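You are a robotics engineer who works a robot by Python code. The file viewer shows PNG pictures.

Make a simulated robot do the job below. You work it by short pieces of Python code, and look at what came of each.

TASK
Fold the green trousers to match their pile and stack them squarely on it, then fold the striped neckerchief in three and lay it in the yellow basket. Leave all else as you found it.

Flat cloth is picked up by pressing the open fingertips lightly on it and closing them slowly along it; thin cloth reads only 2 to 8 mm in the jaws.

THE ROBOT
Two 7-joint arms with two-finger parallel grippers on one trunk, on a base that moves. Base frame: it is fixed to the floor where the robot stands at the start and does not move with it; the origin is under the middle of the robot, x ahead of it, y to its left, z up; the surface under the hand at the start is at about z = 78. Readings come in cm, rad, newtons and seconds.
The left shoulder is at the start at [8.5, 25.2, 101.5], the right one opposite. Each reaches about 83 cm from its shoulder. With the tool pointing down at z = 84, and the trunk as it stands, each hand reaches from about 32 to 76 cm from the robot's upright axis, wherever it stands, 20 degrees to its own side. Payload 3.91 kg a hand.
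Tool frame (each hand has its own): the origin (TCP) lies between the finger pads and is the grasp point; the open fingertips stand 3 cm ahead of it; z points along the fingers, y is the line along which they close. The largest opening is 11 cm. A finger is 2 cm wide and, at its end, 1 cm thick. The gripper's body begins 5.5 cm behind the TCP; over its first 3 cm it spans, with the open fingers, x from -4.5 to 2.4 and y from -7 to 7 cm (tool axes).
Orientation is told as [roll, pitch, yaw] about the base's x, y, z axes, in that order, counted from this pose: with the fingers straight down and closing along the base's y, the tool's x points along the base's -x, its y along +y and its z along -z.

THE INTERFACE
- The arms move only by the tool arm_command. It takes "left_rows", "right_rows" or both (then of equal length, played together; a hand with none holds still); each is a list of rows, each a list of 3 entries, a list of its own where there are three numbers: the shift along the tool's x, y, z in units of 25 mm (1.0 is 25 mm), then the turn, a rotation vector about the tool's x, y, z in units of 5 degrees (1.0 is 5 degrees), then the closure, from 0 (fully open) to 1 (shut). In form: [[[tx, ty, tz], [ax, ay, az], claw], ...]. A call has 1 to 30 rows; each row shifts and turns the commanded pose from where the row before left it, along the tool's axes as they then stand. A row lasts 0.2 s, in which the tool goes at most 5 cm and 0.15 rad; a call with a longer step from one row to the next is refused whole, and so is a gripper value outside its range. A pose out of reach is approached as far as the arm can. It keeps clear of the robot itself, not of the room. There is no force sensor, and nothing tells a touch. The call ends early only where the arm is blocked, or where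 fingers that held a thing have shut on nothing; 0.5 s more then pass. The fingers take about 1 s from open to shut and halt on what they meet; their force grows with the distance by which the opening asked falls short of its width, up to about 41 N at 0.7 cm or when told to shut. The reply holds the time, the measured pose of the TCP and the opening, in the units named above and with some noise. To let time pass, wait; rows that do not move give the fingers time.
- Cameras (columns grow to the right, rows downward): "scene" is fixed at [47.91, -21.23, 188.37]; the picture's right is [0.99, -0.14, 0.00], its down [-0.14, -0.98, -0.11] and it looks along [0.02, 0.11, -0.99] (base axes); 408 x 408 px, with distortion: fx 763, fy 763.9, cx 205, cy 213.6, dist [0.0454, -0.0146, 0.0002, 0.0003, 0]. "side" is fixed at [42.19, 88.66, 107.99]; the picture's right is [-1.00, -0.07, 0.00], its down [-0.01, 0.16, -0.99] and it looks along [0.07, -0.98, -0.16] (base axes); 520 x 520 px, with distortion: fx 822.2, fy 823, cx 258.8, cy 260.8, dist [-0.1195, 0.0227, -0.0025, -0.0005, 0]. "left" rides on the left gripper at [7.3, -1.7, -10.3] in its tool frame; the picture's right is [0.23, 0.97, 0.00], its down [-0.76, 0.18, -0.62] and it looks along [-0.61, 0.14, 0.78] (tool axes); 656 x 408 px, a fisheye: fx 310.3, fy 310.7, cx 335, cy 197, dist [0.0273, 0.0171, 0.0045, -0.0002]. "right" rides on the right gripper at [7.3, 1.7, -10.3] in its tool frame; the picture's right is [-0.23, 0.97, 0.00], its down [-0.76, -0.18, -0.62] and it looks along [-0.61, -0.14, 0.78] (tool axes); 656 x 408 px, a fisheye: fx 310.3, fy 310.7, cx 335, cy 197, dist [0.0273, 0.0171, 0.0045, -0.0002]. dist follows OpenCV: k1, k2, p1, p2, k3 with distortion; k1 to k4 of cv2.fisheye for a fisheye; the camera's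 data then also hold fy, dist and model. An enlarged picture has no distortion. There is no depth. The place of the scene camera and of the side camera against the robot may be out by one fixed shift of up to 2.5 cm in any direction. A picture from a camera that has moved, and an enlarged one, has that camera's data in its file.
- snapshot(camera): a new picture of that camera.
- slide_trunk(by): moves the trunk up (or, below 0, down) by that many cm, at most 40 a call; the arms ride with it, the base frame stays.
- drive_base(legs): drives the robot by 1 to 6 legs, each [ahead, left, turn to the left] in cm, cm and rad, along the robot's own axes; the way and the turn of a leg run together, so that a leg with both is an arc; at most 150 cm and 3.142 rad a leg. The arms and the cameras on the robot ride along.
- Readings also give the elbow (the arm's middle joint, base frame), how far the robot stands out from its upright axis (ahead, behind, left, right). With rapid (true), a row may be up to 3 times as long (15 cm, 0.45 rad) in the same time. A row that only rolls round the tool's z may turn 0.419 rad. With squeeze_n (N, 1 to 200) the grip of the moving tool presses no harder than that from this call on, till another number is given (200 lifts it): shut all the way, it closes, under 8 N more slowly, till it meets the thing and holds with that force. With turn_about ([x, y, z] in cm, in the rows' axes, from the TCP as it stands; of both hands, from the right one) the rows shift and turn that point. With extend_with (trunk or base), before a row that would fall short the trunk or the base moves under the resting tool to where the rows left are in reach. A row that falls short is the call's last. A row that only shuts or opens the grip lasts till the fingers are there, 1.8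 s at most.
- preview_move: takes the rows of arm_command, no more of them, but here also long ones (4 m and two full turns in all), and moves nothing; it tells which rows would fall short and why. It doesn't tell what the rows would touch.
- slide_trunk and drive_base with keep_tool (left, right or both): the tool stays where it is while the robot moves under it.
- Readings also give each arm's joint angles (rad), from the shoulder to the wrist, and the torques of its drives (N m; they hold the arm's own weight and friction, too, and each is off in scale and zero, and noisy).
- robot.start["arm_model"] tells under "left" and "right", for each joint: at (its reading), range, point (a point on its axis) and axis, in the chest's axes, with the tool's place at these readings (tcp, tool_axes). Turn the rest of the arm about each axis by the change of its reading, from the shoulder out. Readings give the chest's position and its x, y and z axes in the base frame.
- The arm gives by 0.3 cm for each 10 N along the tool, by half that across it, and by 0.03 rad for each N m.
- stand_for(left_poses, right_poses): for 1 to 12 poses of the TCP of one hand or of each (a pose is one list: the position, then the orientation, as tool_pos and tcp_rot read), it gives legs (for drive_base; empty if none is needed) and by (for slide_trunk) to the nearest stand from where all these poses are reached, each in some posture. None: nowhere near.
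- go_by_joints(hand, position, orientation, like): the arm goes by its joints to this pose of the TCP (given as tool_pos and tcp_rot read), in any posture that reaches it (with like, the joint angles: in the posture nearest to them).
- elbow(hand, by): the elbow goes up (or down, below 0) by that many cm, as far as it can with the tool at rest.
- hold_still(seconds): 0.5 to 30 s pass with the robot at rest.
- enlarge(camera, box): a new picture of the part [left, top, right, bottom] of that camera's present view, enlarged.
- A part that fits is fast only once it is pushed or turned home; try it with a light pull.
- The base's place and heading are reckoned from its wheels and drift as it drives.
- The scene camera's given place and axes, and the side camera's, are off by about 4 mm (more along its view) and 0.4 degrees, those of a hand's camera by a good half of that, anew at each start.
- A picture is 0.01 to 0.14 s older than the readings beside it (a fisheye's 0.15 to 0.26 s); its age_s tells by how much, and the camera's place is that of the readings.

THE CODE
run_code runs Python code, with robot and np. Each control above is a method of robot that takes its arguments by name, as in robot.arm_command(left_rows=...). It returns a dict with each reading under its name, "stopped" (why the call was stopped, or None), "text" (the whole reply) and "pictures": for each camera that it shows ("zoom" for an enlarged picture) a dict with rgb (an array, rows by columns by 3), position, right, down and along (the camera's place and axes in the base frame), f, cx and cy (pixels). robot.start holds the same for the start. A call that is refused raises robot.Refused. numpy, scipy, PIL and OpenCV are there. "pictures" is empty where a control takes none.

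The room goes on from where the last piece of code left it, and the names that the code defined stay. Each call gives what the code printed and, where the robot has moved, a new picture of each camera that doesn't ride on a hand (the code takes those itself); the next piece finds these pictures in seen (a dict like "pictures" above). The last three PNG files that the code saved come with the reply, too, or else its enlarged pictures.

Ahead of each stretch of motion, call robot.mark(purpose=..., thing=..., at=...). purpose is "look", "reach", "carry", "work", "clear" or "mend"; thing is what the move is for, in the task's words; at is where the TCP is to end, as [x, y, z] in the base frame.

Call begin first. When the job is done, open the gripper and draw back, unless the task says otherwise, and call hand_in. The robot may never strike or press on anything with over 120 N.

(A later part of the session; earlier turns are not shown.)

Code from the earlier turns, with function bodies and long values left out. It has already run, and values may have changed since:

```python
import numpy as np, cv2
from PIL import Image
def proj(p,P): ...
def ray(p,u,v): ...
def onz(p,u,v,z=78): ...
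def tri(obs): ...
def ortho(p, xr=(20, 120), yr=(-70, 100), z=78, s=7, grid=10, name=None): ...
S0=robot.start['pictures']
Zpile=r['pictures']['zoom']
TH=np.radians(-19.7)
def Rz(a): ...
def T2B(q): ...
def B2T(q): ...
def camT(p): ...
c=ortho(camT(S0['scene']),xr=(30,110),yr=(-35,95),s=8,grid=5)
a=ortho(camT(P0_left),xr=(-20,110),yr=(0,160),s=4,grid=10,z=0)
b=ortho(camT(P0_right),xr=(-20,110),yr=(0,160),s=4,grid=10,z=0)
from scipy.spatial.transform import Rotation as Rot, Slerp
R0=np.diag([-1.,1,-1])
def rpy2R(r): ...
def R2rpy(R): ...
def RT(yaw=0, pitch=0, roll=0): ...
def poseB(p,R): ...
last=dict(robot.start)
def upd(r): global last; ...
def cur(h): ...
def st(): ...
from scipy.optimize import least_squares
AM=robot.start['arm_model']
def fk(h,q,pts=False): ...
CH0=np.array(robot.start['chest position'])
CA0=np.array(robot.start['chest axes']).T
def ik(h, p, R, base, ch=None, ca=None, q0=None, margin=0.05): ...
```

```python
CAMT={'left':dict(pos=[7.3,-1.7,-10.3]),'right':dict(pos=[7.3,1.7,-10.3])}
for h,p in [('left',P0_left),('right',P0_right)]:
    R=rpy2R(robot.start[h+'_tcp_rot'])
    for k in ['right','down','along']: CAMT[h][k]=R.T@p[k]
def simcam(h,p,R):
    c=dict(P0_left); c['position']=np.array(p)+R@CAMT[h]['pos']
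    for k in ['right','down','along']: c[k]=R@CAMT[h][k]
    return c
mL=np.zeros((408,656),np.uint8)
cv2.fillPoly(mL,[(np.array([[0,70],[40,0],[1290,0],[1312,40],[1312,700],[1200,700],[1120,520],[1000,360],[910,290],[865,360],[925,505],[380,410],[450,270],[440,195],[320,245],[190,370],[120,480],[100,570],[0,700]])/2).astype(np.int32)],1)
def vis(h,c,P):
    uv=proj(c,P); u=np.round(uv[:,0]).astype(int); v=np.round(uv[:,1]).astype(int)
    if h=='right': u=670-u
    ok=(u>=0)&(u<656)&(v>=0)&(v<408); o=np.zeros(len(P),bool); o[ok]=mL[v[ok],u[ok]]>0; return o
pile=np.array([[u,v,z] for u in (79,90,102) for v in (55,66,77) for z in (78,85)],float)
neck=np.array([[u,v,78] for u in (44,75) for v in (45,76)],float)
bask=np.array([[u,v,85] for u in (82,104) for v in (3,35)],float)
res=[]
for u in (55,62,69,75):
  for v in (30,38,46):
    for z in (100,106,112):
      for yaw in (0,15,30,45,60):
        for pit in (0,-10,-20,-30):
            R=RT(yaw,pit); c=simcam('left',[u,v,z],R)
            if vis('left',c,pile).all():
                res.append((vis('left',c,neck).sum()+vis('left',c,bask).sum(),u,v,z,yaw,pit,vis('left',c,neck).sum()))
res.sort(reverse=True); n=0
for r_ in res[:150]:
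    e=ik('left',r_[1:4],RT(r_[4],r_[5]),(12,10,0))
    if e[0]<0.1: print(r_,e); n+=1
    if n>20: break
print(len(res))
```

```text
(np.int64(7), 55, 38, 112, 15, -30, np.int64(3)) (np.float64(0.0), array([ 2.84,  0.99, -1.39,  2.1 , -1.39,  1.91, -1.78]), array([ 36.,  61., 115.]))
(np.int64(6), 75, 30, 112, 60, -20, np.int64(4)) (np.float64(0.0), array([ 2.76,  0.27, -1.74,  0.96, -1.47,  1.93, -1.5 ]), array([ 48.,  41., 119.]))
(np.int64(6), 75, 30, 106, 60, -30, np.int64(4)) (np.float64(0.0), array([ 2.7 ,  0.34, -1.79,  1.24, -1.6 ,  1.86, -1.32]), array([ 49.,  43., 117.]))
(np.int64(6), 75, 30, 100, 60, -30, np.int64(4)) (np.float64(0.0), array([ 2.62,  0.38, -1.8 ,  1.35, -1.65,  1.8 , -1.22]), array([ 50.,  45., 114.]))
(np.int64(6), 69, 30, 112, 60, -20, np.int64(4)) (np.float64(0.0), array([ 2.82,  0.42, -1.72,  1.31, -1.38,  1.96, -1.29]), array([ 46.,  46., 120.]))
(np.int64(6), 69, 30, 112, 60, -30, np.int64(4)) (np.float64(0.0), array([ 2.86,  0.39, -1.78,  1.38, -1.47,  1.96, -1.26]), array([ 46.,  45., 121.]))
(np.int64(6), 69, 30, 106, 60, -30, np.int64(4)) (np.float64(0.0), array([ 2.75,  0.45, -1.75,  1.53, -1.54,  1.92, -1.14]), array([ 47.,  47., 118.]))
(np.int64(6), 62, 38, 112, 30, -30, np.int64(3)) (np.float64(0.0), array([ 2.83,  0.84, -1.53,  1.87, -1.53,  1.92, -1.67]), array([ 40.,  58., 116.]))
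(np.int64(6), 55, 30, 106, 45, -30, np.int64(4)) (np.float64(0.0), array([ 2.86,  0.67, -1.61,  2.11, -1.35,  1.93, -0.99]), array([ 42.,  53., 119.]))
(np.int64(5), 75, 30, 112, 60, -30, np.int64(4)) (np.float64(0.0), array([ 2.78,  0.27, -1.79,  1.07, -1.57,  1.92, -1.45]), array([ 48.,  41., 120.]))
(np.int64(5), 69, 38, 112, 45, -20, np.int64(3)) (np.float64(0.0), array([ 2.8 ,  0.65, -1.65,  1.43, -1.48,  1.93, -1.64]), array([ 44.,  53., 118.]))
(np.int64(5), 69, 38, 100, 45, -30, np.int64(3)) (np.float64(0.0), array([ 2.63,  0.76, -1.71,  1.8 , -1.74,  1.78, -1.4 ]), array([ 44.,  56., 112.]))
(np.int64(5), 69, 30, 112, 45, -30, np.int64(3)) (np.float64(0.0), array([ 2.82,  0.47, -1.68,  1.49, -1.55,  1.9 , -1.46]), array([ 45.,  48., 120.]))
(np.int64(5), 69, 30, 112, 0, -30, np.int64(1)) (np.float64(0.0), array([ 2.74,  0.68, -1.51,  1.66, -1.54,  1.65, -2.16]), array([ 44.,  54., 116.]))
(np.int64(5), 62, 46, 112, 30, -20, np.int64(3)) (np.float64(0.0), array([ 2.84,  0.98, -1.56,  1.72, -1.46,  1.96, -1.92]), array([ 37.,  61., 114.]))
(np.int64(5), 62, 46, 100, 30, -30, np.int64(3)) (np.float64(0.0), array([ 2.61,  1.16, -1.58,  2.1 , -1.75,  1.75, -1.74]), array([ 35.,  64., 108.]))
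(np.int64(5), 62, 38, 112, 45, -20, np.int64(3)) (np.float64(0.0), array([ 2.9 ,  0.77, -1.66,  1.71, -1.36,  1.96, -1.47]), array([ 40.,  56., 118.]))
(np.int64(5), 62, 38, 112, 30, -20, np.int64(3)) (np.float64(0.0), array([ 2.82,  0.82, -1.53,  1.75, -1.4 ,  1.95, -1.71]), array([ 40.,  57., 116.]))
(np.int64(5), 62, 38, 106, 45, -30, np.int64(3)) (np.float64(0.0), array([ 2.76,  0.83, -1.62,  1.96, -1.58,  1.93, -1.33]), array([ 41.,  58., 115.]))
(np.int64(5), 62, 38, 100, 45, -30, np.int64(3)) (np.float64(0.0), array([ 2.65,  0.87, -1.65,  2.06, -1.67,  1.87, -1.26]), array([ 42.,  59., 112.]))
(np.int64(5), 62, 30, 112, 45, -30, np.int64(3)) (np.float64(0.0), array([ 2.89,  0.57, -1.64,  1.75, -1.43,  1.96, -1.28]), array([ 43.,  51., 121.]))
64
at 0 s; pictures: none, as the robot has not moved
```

```python
from scipy.interpolate import PchipInterpolator
CLAW={'left':0.0,'right':0.0}
def mkrows(p0,Rm0,seq):
    rows=[];p=np.array(p0,float);R=Rm0
    for (pn,Rn,c) in seq:
        pn=np.array(pn,float)
        rows.append([[float(x) for x in R.T@(pn-p)/2.5],[float(x) for x in np.degrees(Rot.from_matrix(R.T@Rn).as_rotvec())/5],float(np.clip(c,0,1))])
        p,R=pn,Rn
    return rows
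def interp(p0,Rm0,c0,wps):
    # wps: (pos,R,claw,nrows); smooth monotone spline through them
    ts=np.r_[0,np.cumsum([w[3] for w in wps])]
    P=np.array([p0]+[w[0] for w in wps],float); C=np.array([c0]+[w[2] for w in wps],float)
    sl=Slerp(ts,Rot.from_matrix(np.array([Rm0]+[w[1] for w in wps])))
    t=np.arange(1,ts[-1]+1)
    Pp=PchipInterpolator(ts,P)(t) if len(ts)>2 else P[0]+np.outer(t/ts[-1],P[1]-P[0])
    Cc=np.interp(t,ts,C); Rr=sl(t).as_matrix()
    return [(Pp[i],Rr[i],Cc[i]) for i in range(len(t))]
CMD={}
def start_of(h,usecmd):
    if usecmd and h in CMD: return CMD[h]
    return cur(h)
def play(seqs,preview=False,usecmd=False,**kw):
    args={}
    for h,s in seqs.items():
        p,R=start_of(h,usecmd); args[h+'_rows']=mkrows(p,R,s)
        mx=max(np.linalg.norm(r[0])*2.5 for r in args[h+'_rows']); ma=max(np.linalg.norm(r[1])*5 for r in args[h+'_rows'])
        if preview or mx>5 or ma>8.5: print(h,'rows',len(s),'max step',round(mx,2),'max turn',round(ma,1))
    if preview:
        print(robot.preview_move(**args)['text']); return
    r=upd(robot.arm_command(**args,**kw))
    for h,s in seqs.items(): CLAW[h]=float(s[-1][2]); CMD[h]=(np.array(s[-1][0],float),s[-1][1])
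    if r['stopped']: print('STOPPED',r['stopped'],r['text'])
    return r
def go(left=None,right=None,preview=False,usecmd=False,**kw):
    seqs={}
    for h,w in [('left',left),('right',right)]:
        if w is not None:
            p,R=start_of(h,usecmd); seqs[h]=interp(p,R,CLAW[h],w)
    return play(seqs,preview,usecmd,**kw)
def baseT():
    b=last['robot x, y, heading']; q=B2T([b[0],b[1],0]); return q[0],q[1],np.degrees(b[2]-TH)
def leg_to(u,v,hd):
    b=baseT(); D=Rz(np.radians(b[2])).T@np.array([u-b[0],v-b[1],0]); th=np.radians(hd-b[2])
    V=np.eye(2) if abs(th)<1e-4 else np.array([[np.sin(th),-(1-np.cos(th))],[1-np.cos(th),np.sin(th)]])/th
    d=np.linalg.solve(V,D[:2]); return [float(d[0]),float(d[1]),float(th)]
def mark(purpose,thing,at): robot.mark(purpose=purpose,thing=thing,at=[float(x) for x in np.round(T2B(at),1)])
def snap(c):
    return camT(robot.snapshot(camera=c)['pictures'][c])
def zoom(c,box): 
    return camT(robot.enlarge(camera=c,box=[int(x) for x in box])['pictures']['zoom'])
def save(p,name,s=1):
    im=Image.fromarray(p['rgb'] if isinstance(p,dict) else p)
    if s!=1: im=im.resize((int(im.width*s),int(im.height*s)),Image.LANCZOS)
    im.save(name)
mark('reach','green trousers',[60,22,98])
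lg=leg_to(12,10,0); print(lg)
upd(robot.drive_base(legs=[lg])); st()
mark('look','pile of green trousers',[60,38,111])
go(left=[([60,38,111],RT(22,-28),0,8)]); st()
L1=snap('left'); R1=snap('right'); save(L1,'a.png',2); save(R1,'b.png',2)
```

```text
[13.540726730066478, 7.951805677671097, -0.3408298626428829]
left [60.58 22.51 97.82] rpy [-0.1  0.2  0.4] gap 11.0 q [2.525, 0.553, -1.545, 1.792, -1.232, 1.705, -1.869] elbow [ 49.  51. 112.]
right [ 53.07 -13.22  98.39] rpy [ 0.3 -0.2  0.6] gap 11.0 q [2.67, 0.97, -1.611, 2.145, -1.138, 1.717, -1.946] elbow [ 40. -41. 111.]
base [11.92 10.26] 0.22 t 1.8 stopped None trunk [-27.5, 23.9] out [53.0, 32.0, 46.0, 57.0]
left [ 60.    37.97 111.01] rpy [  0.  -27.8  21.9] gap 11.0 q [2.813, 0.902, -1.484, 1.962, -1.468, 1.89, -1.742] elbow [ 39.  60. 115.]
right [ 53.09 -13.24  98.4 ] rpy [ 0.3 -0.2  0.6] gap 11.0 q [2.672, 0.97, -1.611, 2.145, -1.136, 1.717, -1.946] elbow [ 40. -41. 111.]
base [11.95 10.28] 0.22 t 4.0 stopped None trunk [-27.5, 23.9] out [52.0, 32.0, 56.0, 57.0]
at 4 s; pictures: scene, side, a.png, b.png
```

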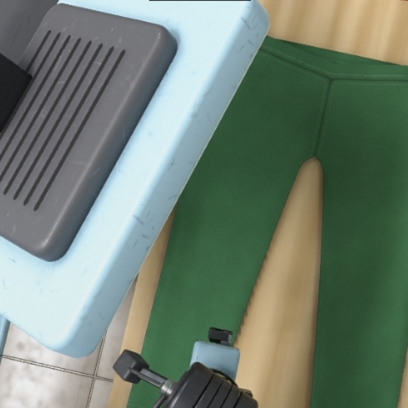

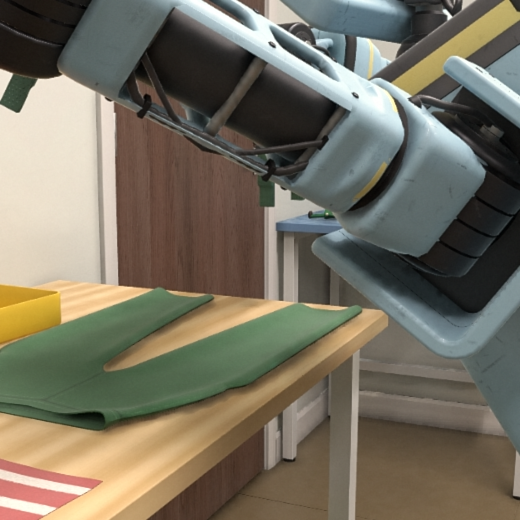

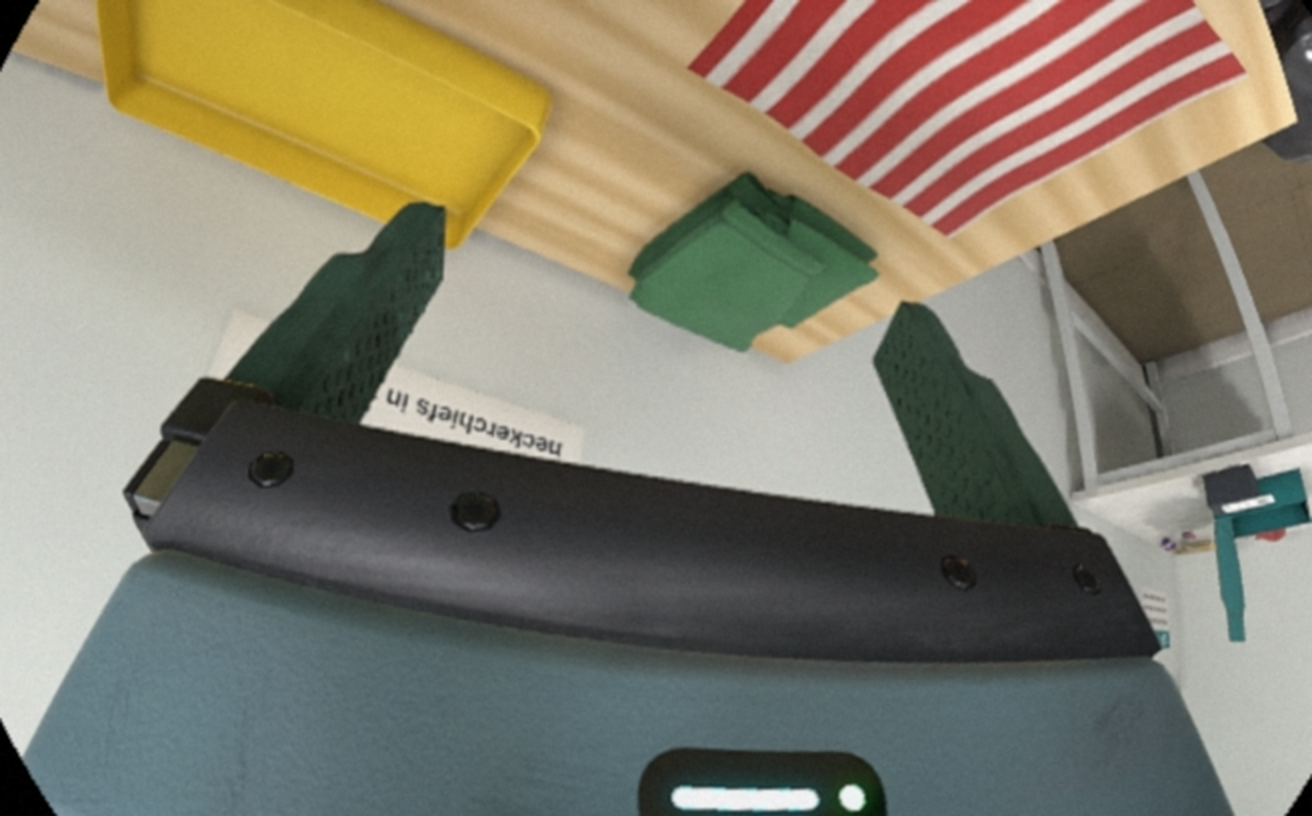

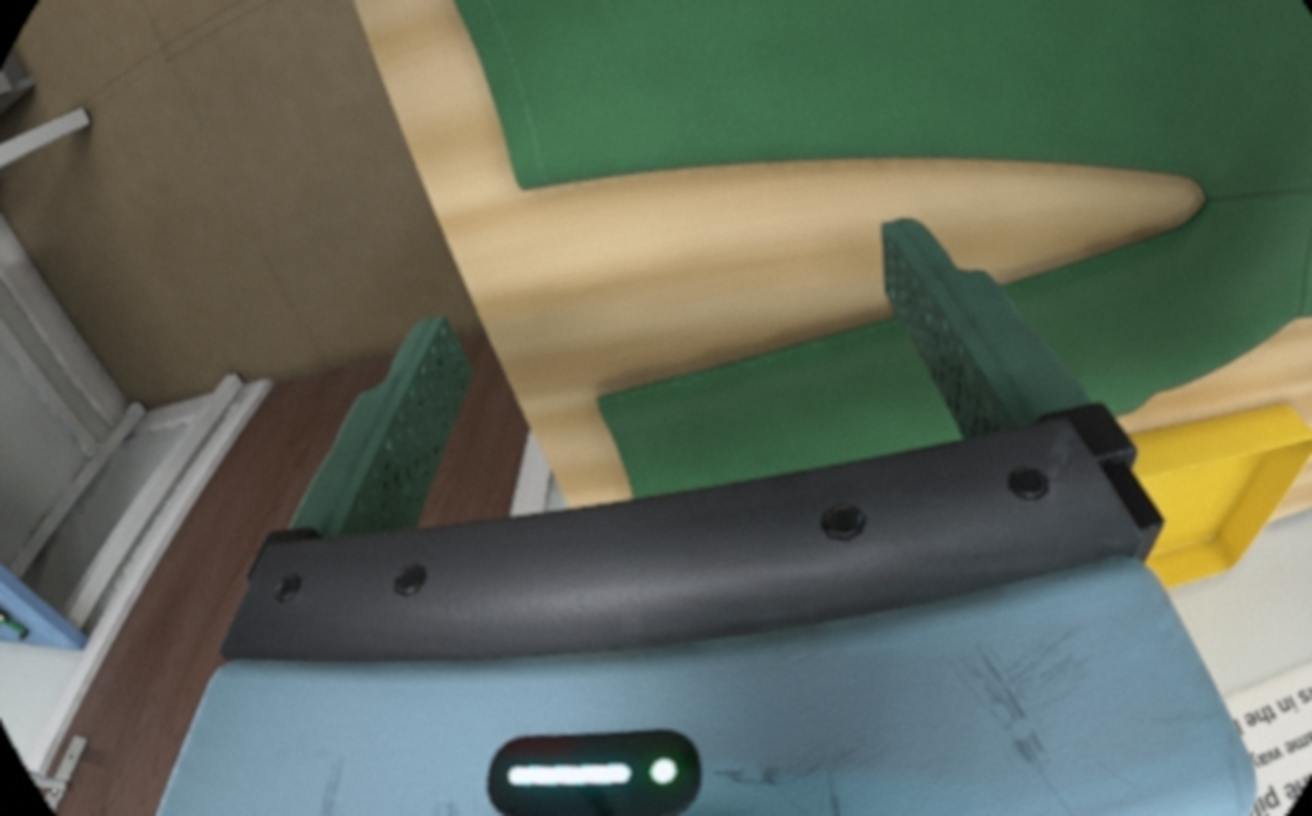

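```python
Zp=zoom('left',[305,65,450,195]); print(Zp['rgb'].shape); save(Zp['rgb'][::-1,::-1].copy(),'a.png',1.8)
z=zoom('right',[576,320,656,408]); save(z['rgb'][::-1,::-1].copy(),'b.png',1)
z=zoom('left',[90,130,310,250]); save(z['rgb'][::-1,::-1].copy(),'c.png',1)
```

```text
(656, 656, 3)
at 4 s; pictures: a.png, b.png, c.png
```

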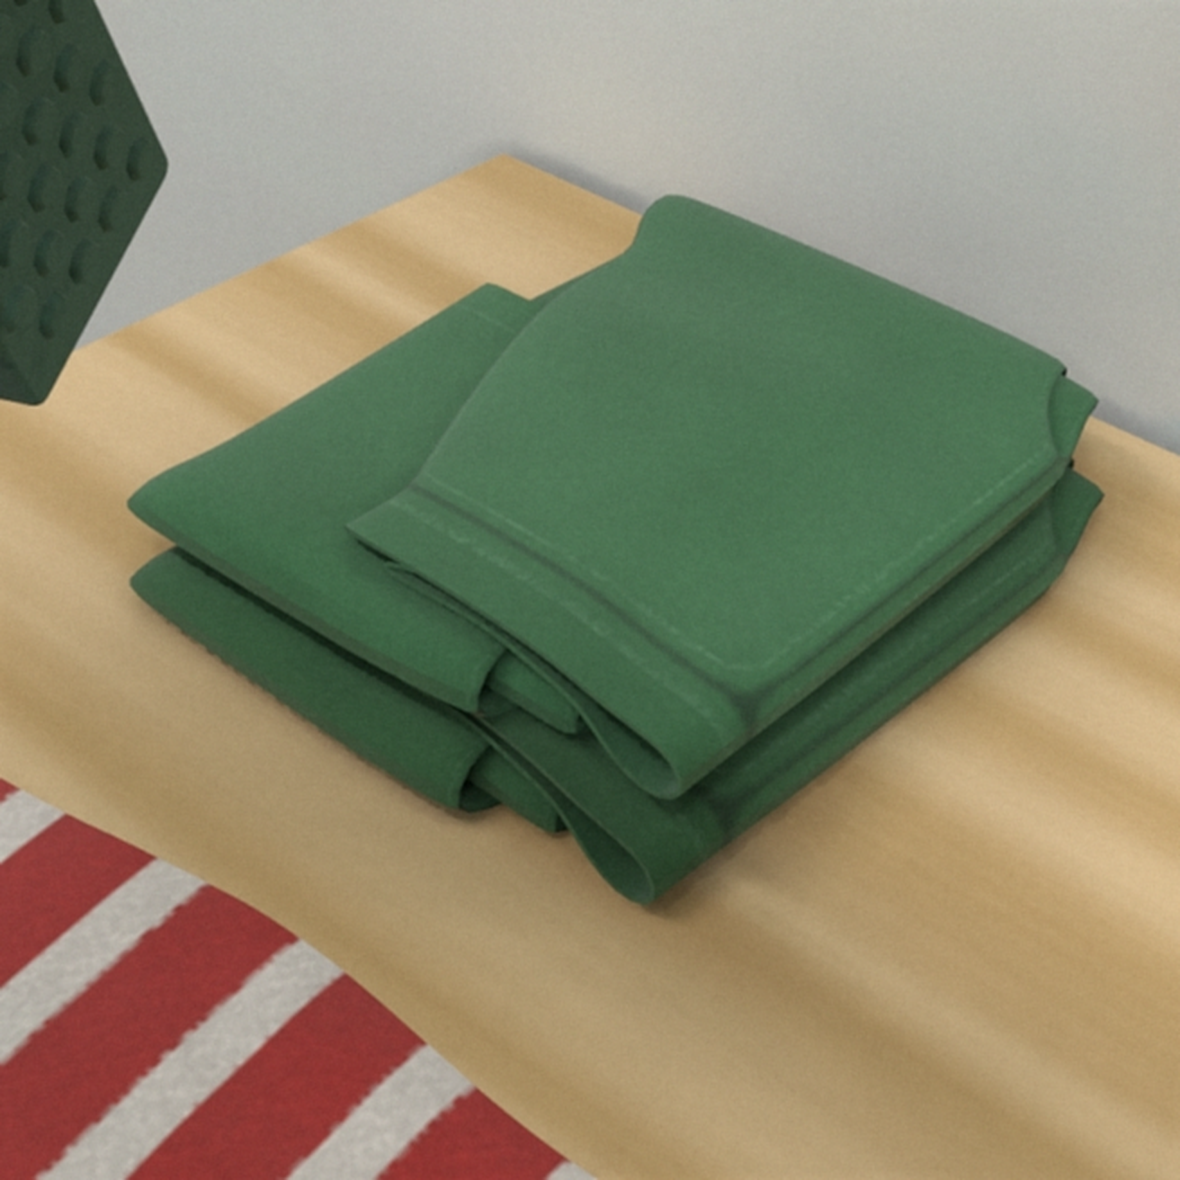

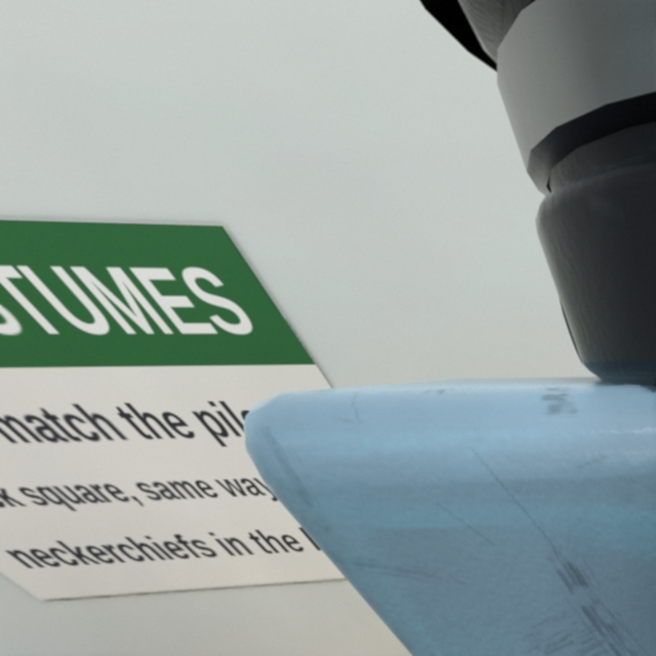

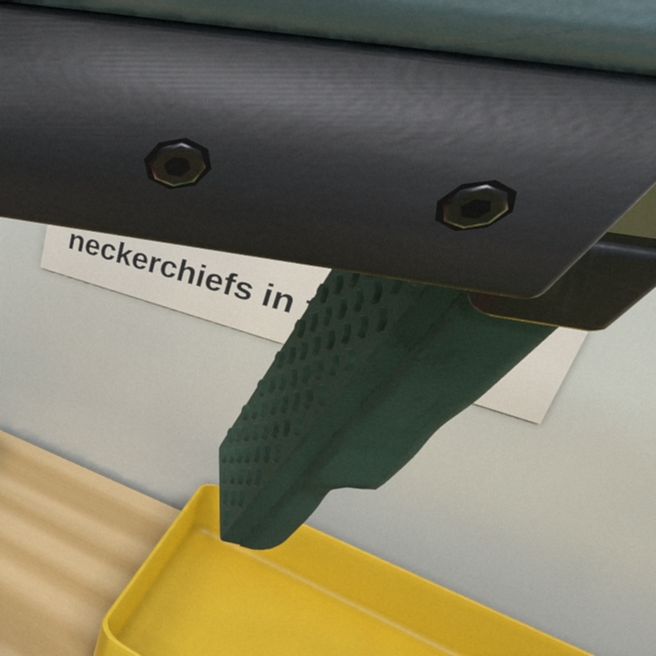

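```python
def zp(p,x,y,s=1.8,flip=True):
    n=p['rgb'].shape[0]
    u=(x+0.5)/s-0.5; v=(y+0.5)/s-0.5
    return (p,n-1-u,n-1-v) if flip else (p,u,v)
Zp0=camT(Zpile)
# features seen in both views
for nm,a,b in [('top waist corner left',(347,527),(367,321)),('top foldA left',(128,503),(446,299)),('low foldA left',(130,582),(411,267)),('top waist fold right',(672,797),(212,284)),('low waist fold',(650,905),(188,245))]:
    X,e=tri([zp(Zp,*a),(Zp0,)+b]); print(nm,np.round(X,2),np.round(e,2))
print('table corner',onz(*zp(Zp,503,154),78))
a=ortho(L1,xr=(35,110),yr=(-10,90),s=11,grid=5); save(a,'a.png')
a=ortho(R1,xr=(40,110),yr=(-35,45),s=12,grid=5); save(a,'b.png')
a=ortho(Zp,xr=(72,108),yr=(48,84),s=25,grid=2,z=83); save(a,'c.png')
```

```text
top waist corner left [81.89 66.04 82.22] [0.19 0.19]
top foldA left [80.34 71.85 81.03] [0.04 0.04]
low foldA left [80.17 71.69 78.81] [0.04 0.04]
top waist fold right [81.14 55.36 80.76] [0.24 0.24]
low waist fold [80.38 55.17 78.37] [0.24 0.24]
table corner [104.54255929  82.07763045  78.        ]
at 4 s; pictures: a.png, b.png, c.png
```

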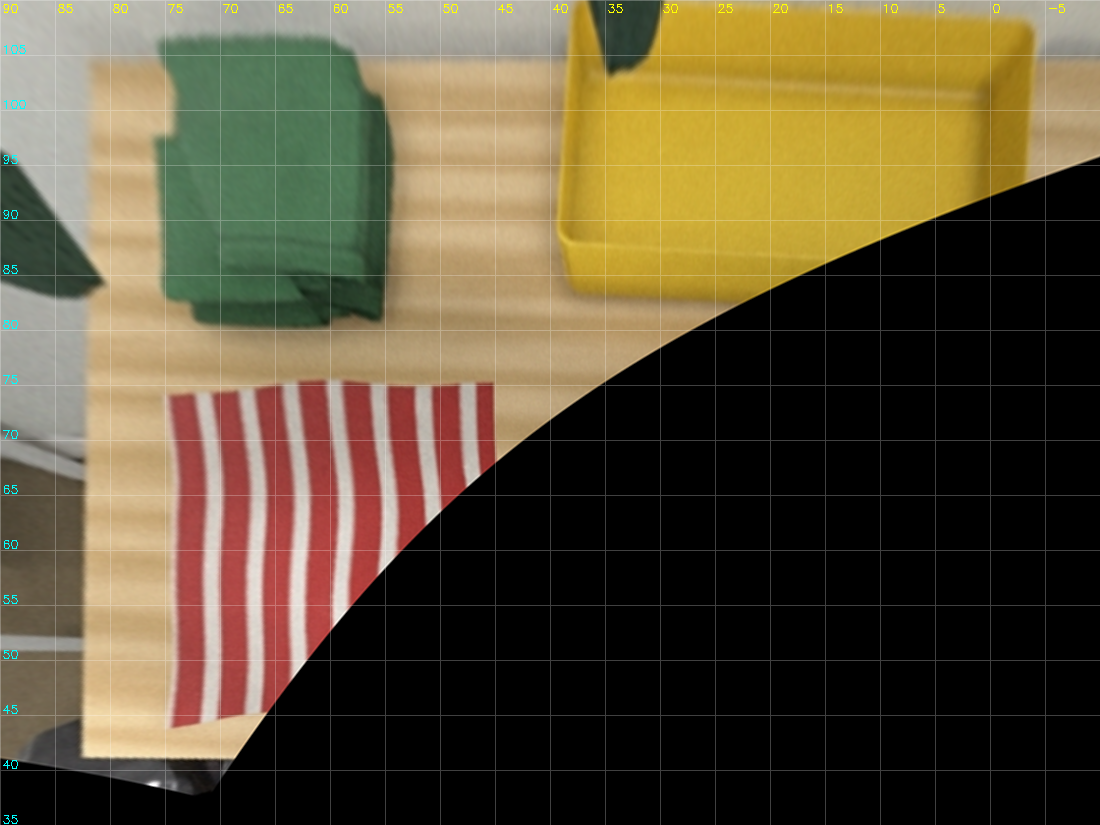

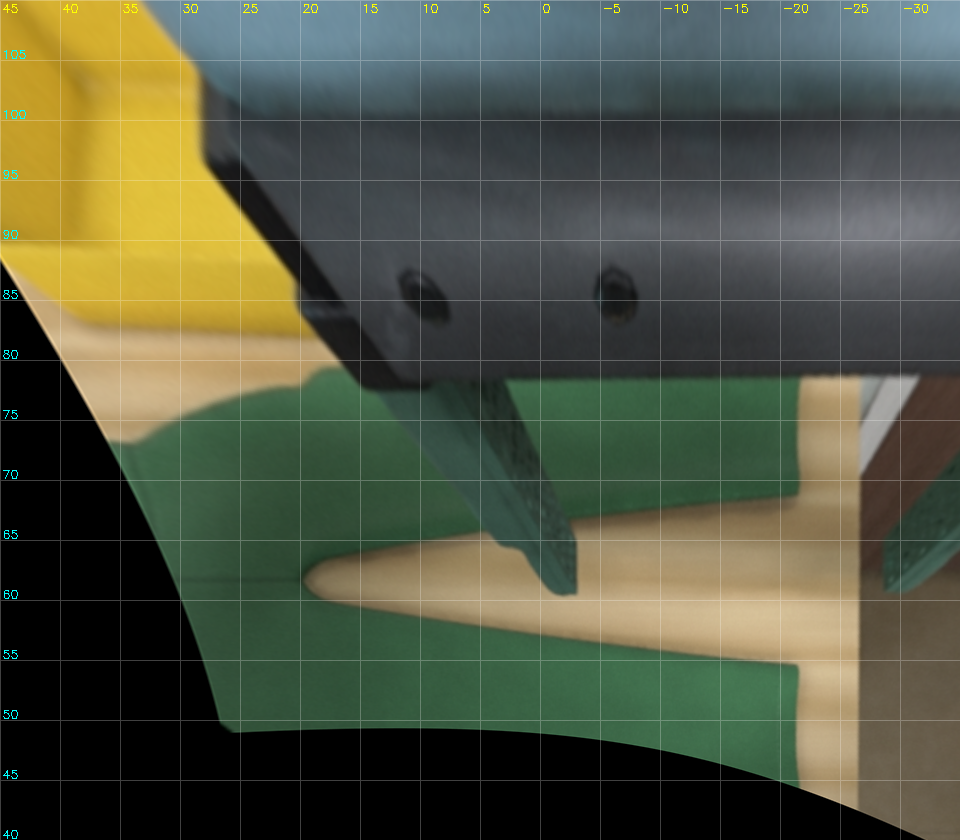

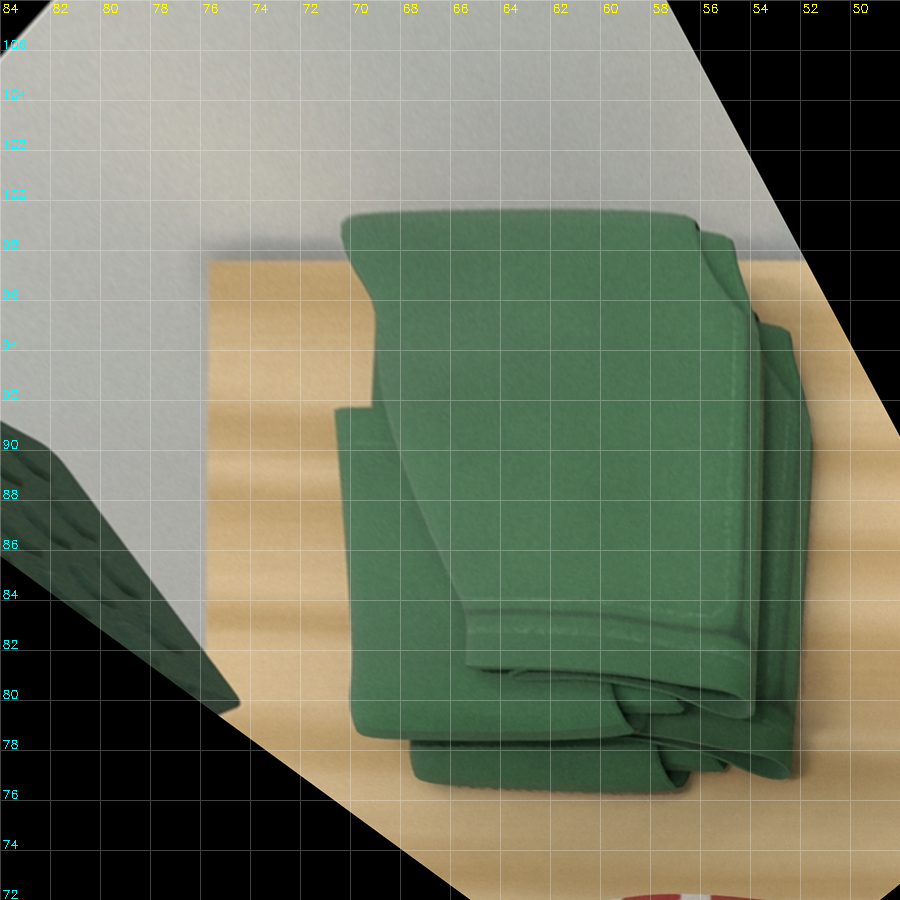

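```python
def Ru(a): return Rot.from_euler('x',a,degrees=True).as_matrix()   # about table u
def Rv(a): return Rot.from_euler('y',a,degrees=True).as_matrix()   # about table v; negative: fingers point to +u (hand leans to the robot)
for lean in (0,-20):
    print('lean',lean)
    go(right=[([78,-18,81],RT(-90),0.5,1),([45,-18,83],Rv(lean)@RT(-90),1,1)],preview=True)
tests=[('right',[78,-18,80.8],RT(-90)),('right',[78,-18,80.8],Rv(10)@RT(-90)),('right',[45,-18,83],RT(-90)),('right',[44,-18,83],Rv(-20)@RT(-90)),('right',[42,-18,86],Rv(-20)@RT(-90)),
       ('left',[74,29,80.8],RT(90)),('left',[47.5,29,83],Rv(-20)@RT(90)),
       ('right',[49,-19,81],Ru(25)@RT(0)),('right',[49,9,84],Ru(-20)@RT(0)),('left',[56,34,81],Ru(-25)@RT(0)),('left',[56,-4,85],Ru(15)@RT(0)),('right',[56,34,81],Ru(-15)@RT(0)),('right',[54,-5,82],Ru(50)@RT(0))]
for base in [(12,10.3,0),(10,18,0),(10,22,0),(12,22,-8),(12,26,-10)]:
    print(base,[float(ik(h,p,R,base,margin=0.02)[0]) for h,p,R in tests])
```

```text
lean 0
right rows 2 max step 33.06 max turn 90.6
right hand would fall short: row 2 (row 2: joint 4 at its end (1 is at the shoulder); short by 1.3 cm and 0.0 rad; the last pose is in reach with the trunk moved by 5.0 cm; with extend_with the robot looks for a place from which the rows are in reach)
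lean -20
right rows 2 max step 33.06 max turn 90.6
right hand would fall short: row 2 (row 2: joint 4 at its end (1 is at the shoulder); short by 6.6 cm and 0.07 rad; the last pose is in reach with the trunk moved by 15.0 cm; with extend_with the robot looks for a place from which the rows are in reach)
(12, 10.3, 0) [0.0, 0.0, 1.05, 6.52, 7.74, 0.0, 3.43, 0.0, 0.0, 0.0, 0.0, 6.0, 0.0]
(10, 18, 0) [0.0, 0.0, 0.0, 3.16, 4.28, 0.0, 0.0, 0.0, 0.0, 0.0, 5.03, 0.78, 0.0]
(10, 22, 0) [0.0, 0.22, 0.0, 1.53, 2.55, 0.0, 0.0, 0.0, 0.0, 0.0, 7.88, 0.0, 0.0]
(12, 22, -8) [0.0, 1.19, 0.0, 0.98, 2.08, 0.0, 1.63, 0.0, 0.0, 0.0, 3.64, 1.61, 0.0]
(12, 26, -10) [0.18, 2.5, 0.0, 0.0, 0.0, 0.0, 0.09, 0.0, 0.0, 0.0, 5.53, 0.0, 0.0]
at 4 s; pictures: scene, side
```

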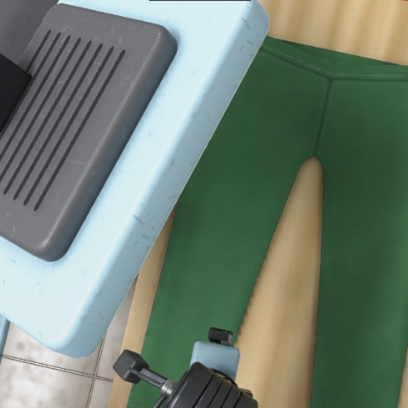

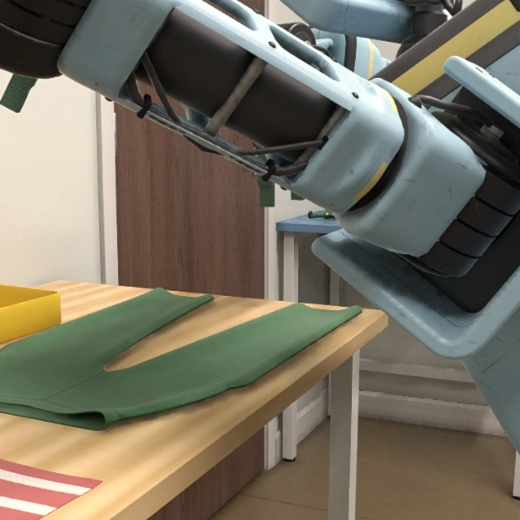

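```python
mark('reach','green trousers',cur('right')[0])
upd(robot.slide_trunk(by=14,keep_tool='both')); st()
def chest_local():
    b=last['robot x, y, heading']; Rb=Rz(b[2])
    return Rb.T@(np.array(last['chest position'])-[b[0],b[1],0]), Rb.T@np.array(last['chest axes']).T
CH1,CA1=chest_local(); print(CH1,CA1)
for base in [baseT()]:
    print(base,[float(ik(h,p,R,base,CH1,CA1,margin=0.02)[0]) for h,p,R in tests])
```

```text
left [ 60.03  37.99 110.93] rpy [  0.  -28.1  22.1] gap 11.0 q [2.489, 0.981, -1.714, 2.152, -1.702, 1.621, -1.623] elbow [ 37.  62. 124.]
right [ 53.08 -13.22  98.33] rpy [0.5 0.  0.6] gap 11.0 q [2.302, 0.972, -1.841, 2.187, -1.452, 1.445, -1.963] elbow [ 39. -41. 121.]
base [11.95 10.28] 0.22 t 6.7 stopped None trunk [-41.5, 9.9] out [52.0, 28.0, 58.0, 58.0]
[4.53740135e+00 6.70002312e-02 1.16140000e+02] [[ 9.04501234e-01  2.02172531e-03  4.26520827e-01]
 [-1.86741431e-03  1.00002074e+00 -9.13079015e-04]
 [-4.26500000e-01  0.00000000e+00  9.04500000e-01]]
(np.float64(11.953858209542787), np.float64(10.281350782175783), np.float64(0.21943496555200798)) [0.0, 0.51, 0.0, 1.74, 4.46, 0.0, 0.0, 0.0, 0.0, 0.0, 0.06, 6.71, 0.0]
at 7 s; pictures: scene, side
```

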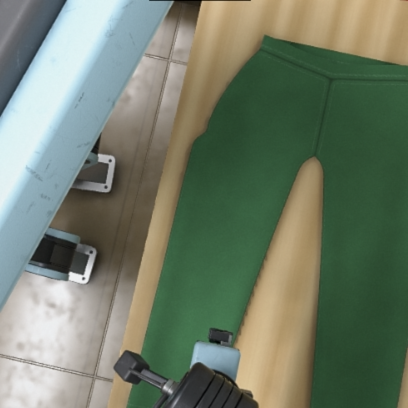

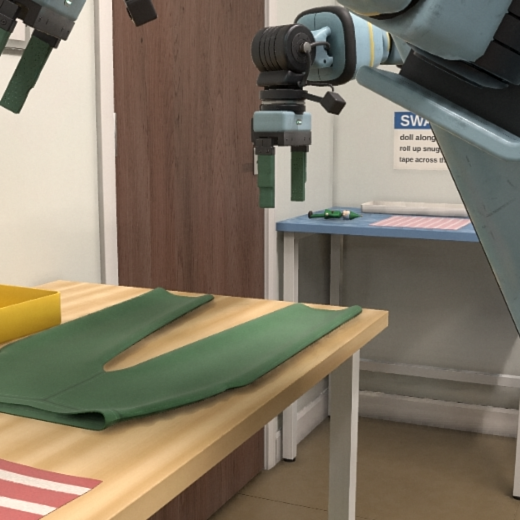

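```python
Sc1=camT(seen['scene'])
mark('reach','green trousers',[77.5,-18,87])
kw=dict(left=[([70,32,97],RT(65,-8),0.35,6),([74,29,87],RT(90),0.55,6)],right=[([72,-17,94],RT(-55),0.35,7),([77.5,-18,87],RT(-90),0.55,5)])
go(preview=True,**kw)
go(**kw); st()
L2=snap('left'); R2=snap('right'); save(L2,'a.png',2); save(R2,'b.png',2)
a=ortho(L2,xr=(55,95),yr=(12,52),s=16,grid=2,z=78); b=ortho(R2,xr=(55,95),yr=(-40,0),s=16,grid=2,z=78); save(np.hstack([a,b]),'c.png')
print(last['left_joint torques'],last['right_joint torques'])
```

```text
left rows 12 max step 3.56 max turn 7.9
right rows 12 max step 3.61 max turn 7.9
every row is in reach
left [73.86 28.87 87.02] rpy [ 0.1 -0.2 89.8] gap 4.99 q [1.941, 0.428, -1.749, 1.162, -1.55, 1.358, -0.838] elbow [ 50.  47. 112.]
right [ 77.51 -18.05  87.18] rpy [  0.2   0.  -90.1] gap 4.9 q [1.986, 0.485, -1.873, 0.93, -1.398, 1.306, -1.141] elbow [ 49. -28. 114.]
base [11.95 10.28] 0.22 t 9.6 stopped None trunk [-41.5, 9.9] out [71.0, 28.0, 44.0, 46.0]
[21.56, 0.47, 6.58, 1.8, -0.24, -0.16, 0.14] [28.11, -0.21, 6.52, -3.14, -0.2, -0.03, 0.12]
at 10 s; pictures: scene, side, a.png, b.png, c.png
```

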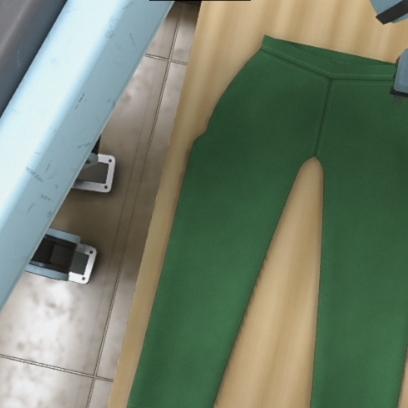

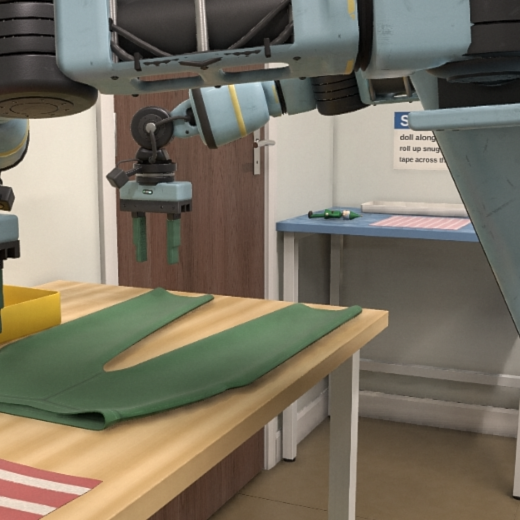

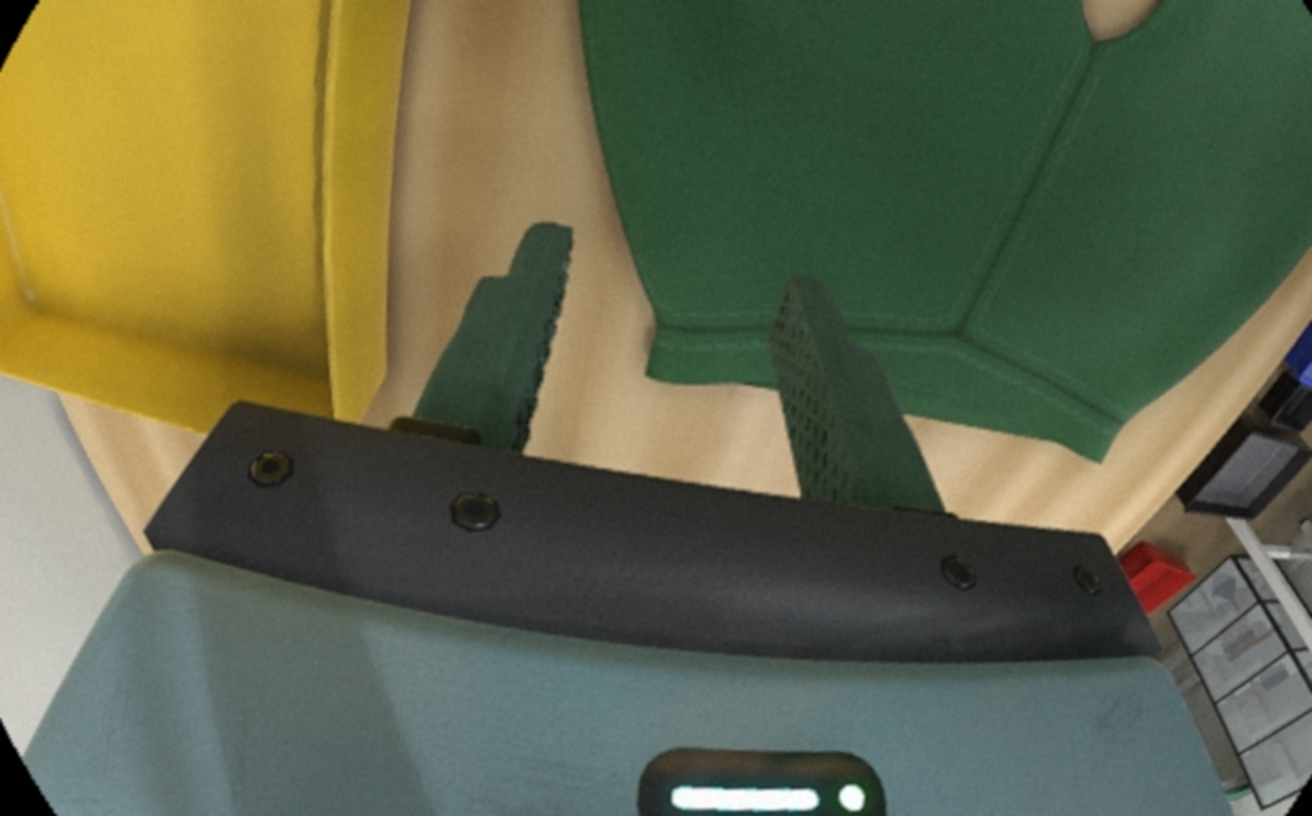

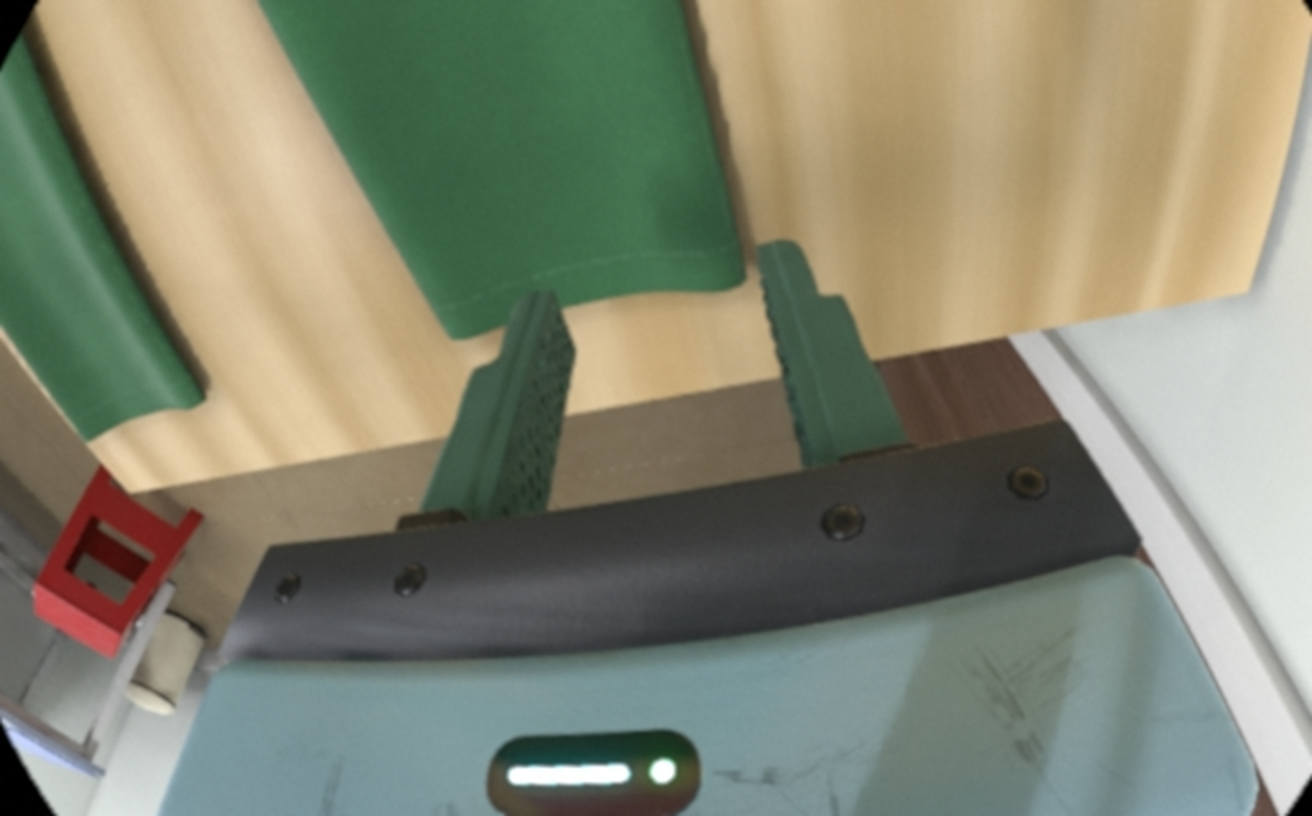

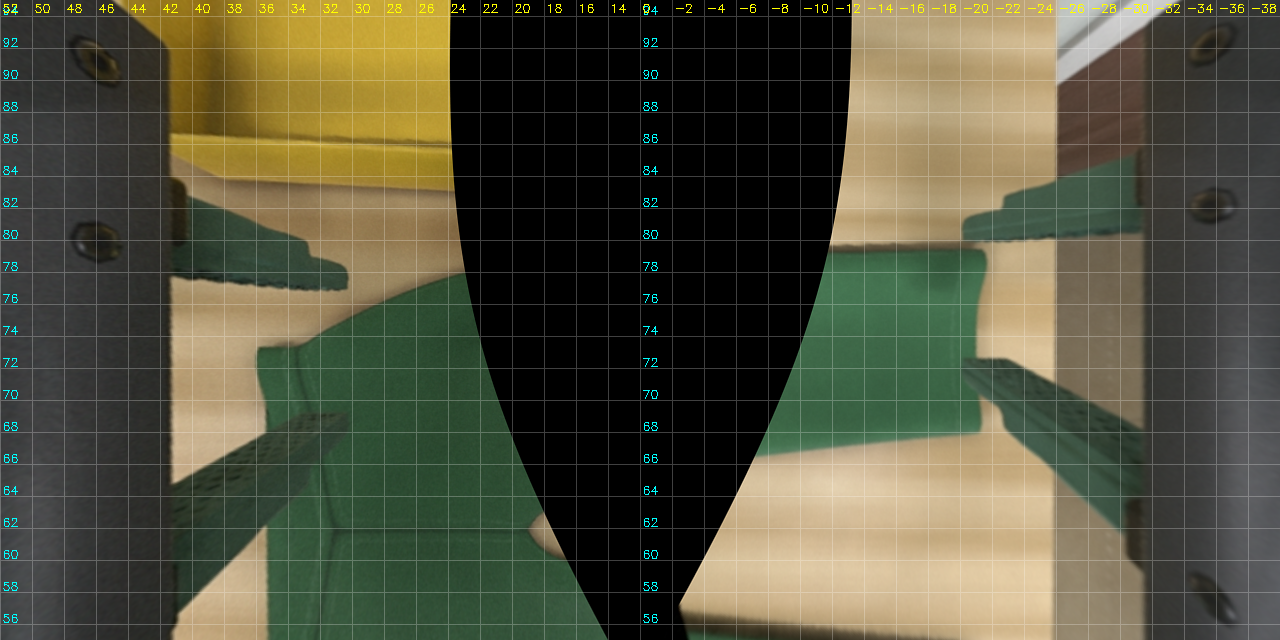

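```python
Zs=zoom('side',[110,215,230,335]); 
im=Zs['rgb'].copy(); im=cv2.resize(im,None,fx=2,fy=2,interpolation=cv2.INTER_CUBIC)
def draw(im,p,P,s=2,col=(255,0,0)):
    for q in proj(p,np.array(P,float)):
        cv2.circle(im,(int(round((q[0]+.5)*s-.5)),int(round((q[1]+.5)*s-.5))),3,col,1)
p,R=cur('right'); g=last['right_finger_gap']/2
draw(im,Zs,[p+R@[x,y,3] for x in(-1,1) for y in (-g,g,-g-1,g+1)])
draw(im,Zs,[[u,-26.2,78] for u in range(66,90,2)],col=(0,0,255))
save(im,'a.png')
print('R2 corners',onz(R2,1252/2,291/2),onz(R2,133/2,492/2))
print('L corners', onz(P0_left_T:=camT(P0_left),1166/2,506/2), onz(L1,1297/2,121/2), onz(L1,788/2,362/2))
for nm,obs in [('crotch',[(L2,1095/2,41/2),(R1,1204/2,198/2)]),('waist seam V',[(L2,961/2,336/2),(P0_left_T,549/2,431/2)]),('near waist corner',[(L2,1101/2,462/2),(P0_left_T,703/2,350/2)]),
   ('far hem inner',[(R2,455/2,339/2),(R1,598/2,398/2)]),('near hem inner',[(R2,204/2,402/2),(R1,523/2,188/2)]),('basket near left bottom',[(L2,386/2,374/2),(L1,550/2,97/2)])]:
    X,e=tri(obs); print(nm,np.round(X,2),np.round(e,2))
Zl=zoom('left',[260,60,460,260]); save(Zl,'b.png'); Zr=zoom('right',[220,40,420,240]); save(Zr,'c.png')
```

```text
R2 corners [103.47714748 -26.12365831  78.        ] [ 41.48944834 -25.68400366  78.        ]
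L corners [40.81498876 83.16446158 78.        ] [41.17281171 82.64333276 78.        ] [104.11532899  81.8049584   78.        ]
crotch [61.69 19.26 78.13] [0.32 0.32]
waist seam V [61.74 31.22 78.32] [0.23 0.23]
near waist corner [50.59 35.49 79.17] [0.34 0.34]
far hem inner [ 68.47 -21.08  78.55] [0.11 0.11]
near hem inner [ 54.34 -20.89  78.7 ] [0.17 0.17]
basket near left bottom [83.82 38.1  78.18] [0.06 0.06]
at 10 s; pictures: a.png, b.png, c.png
```

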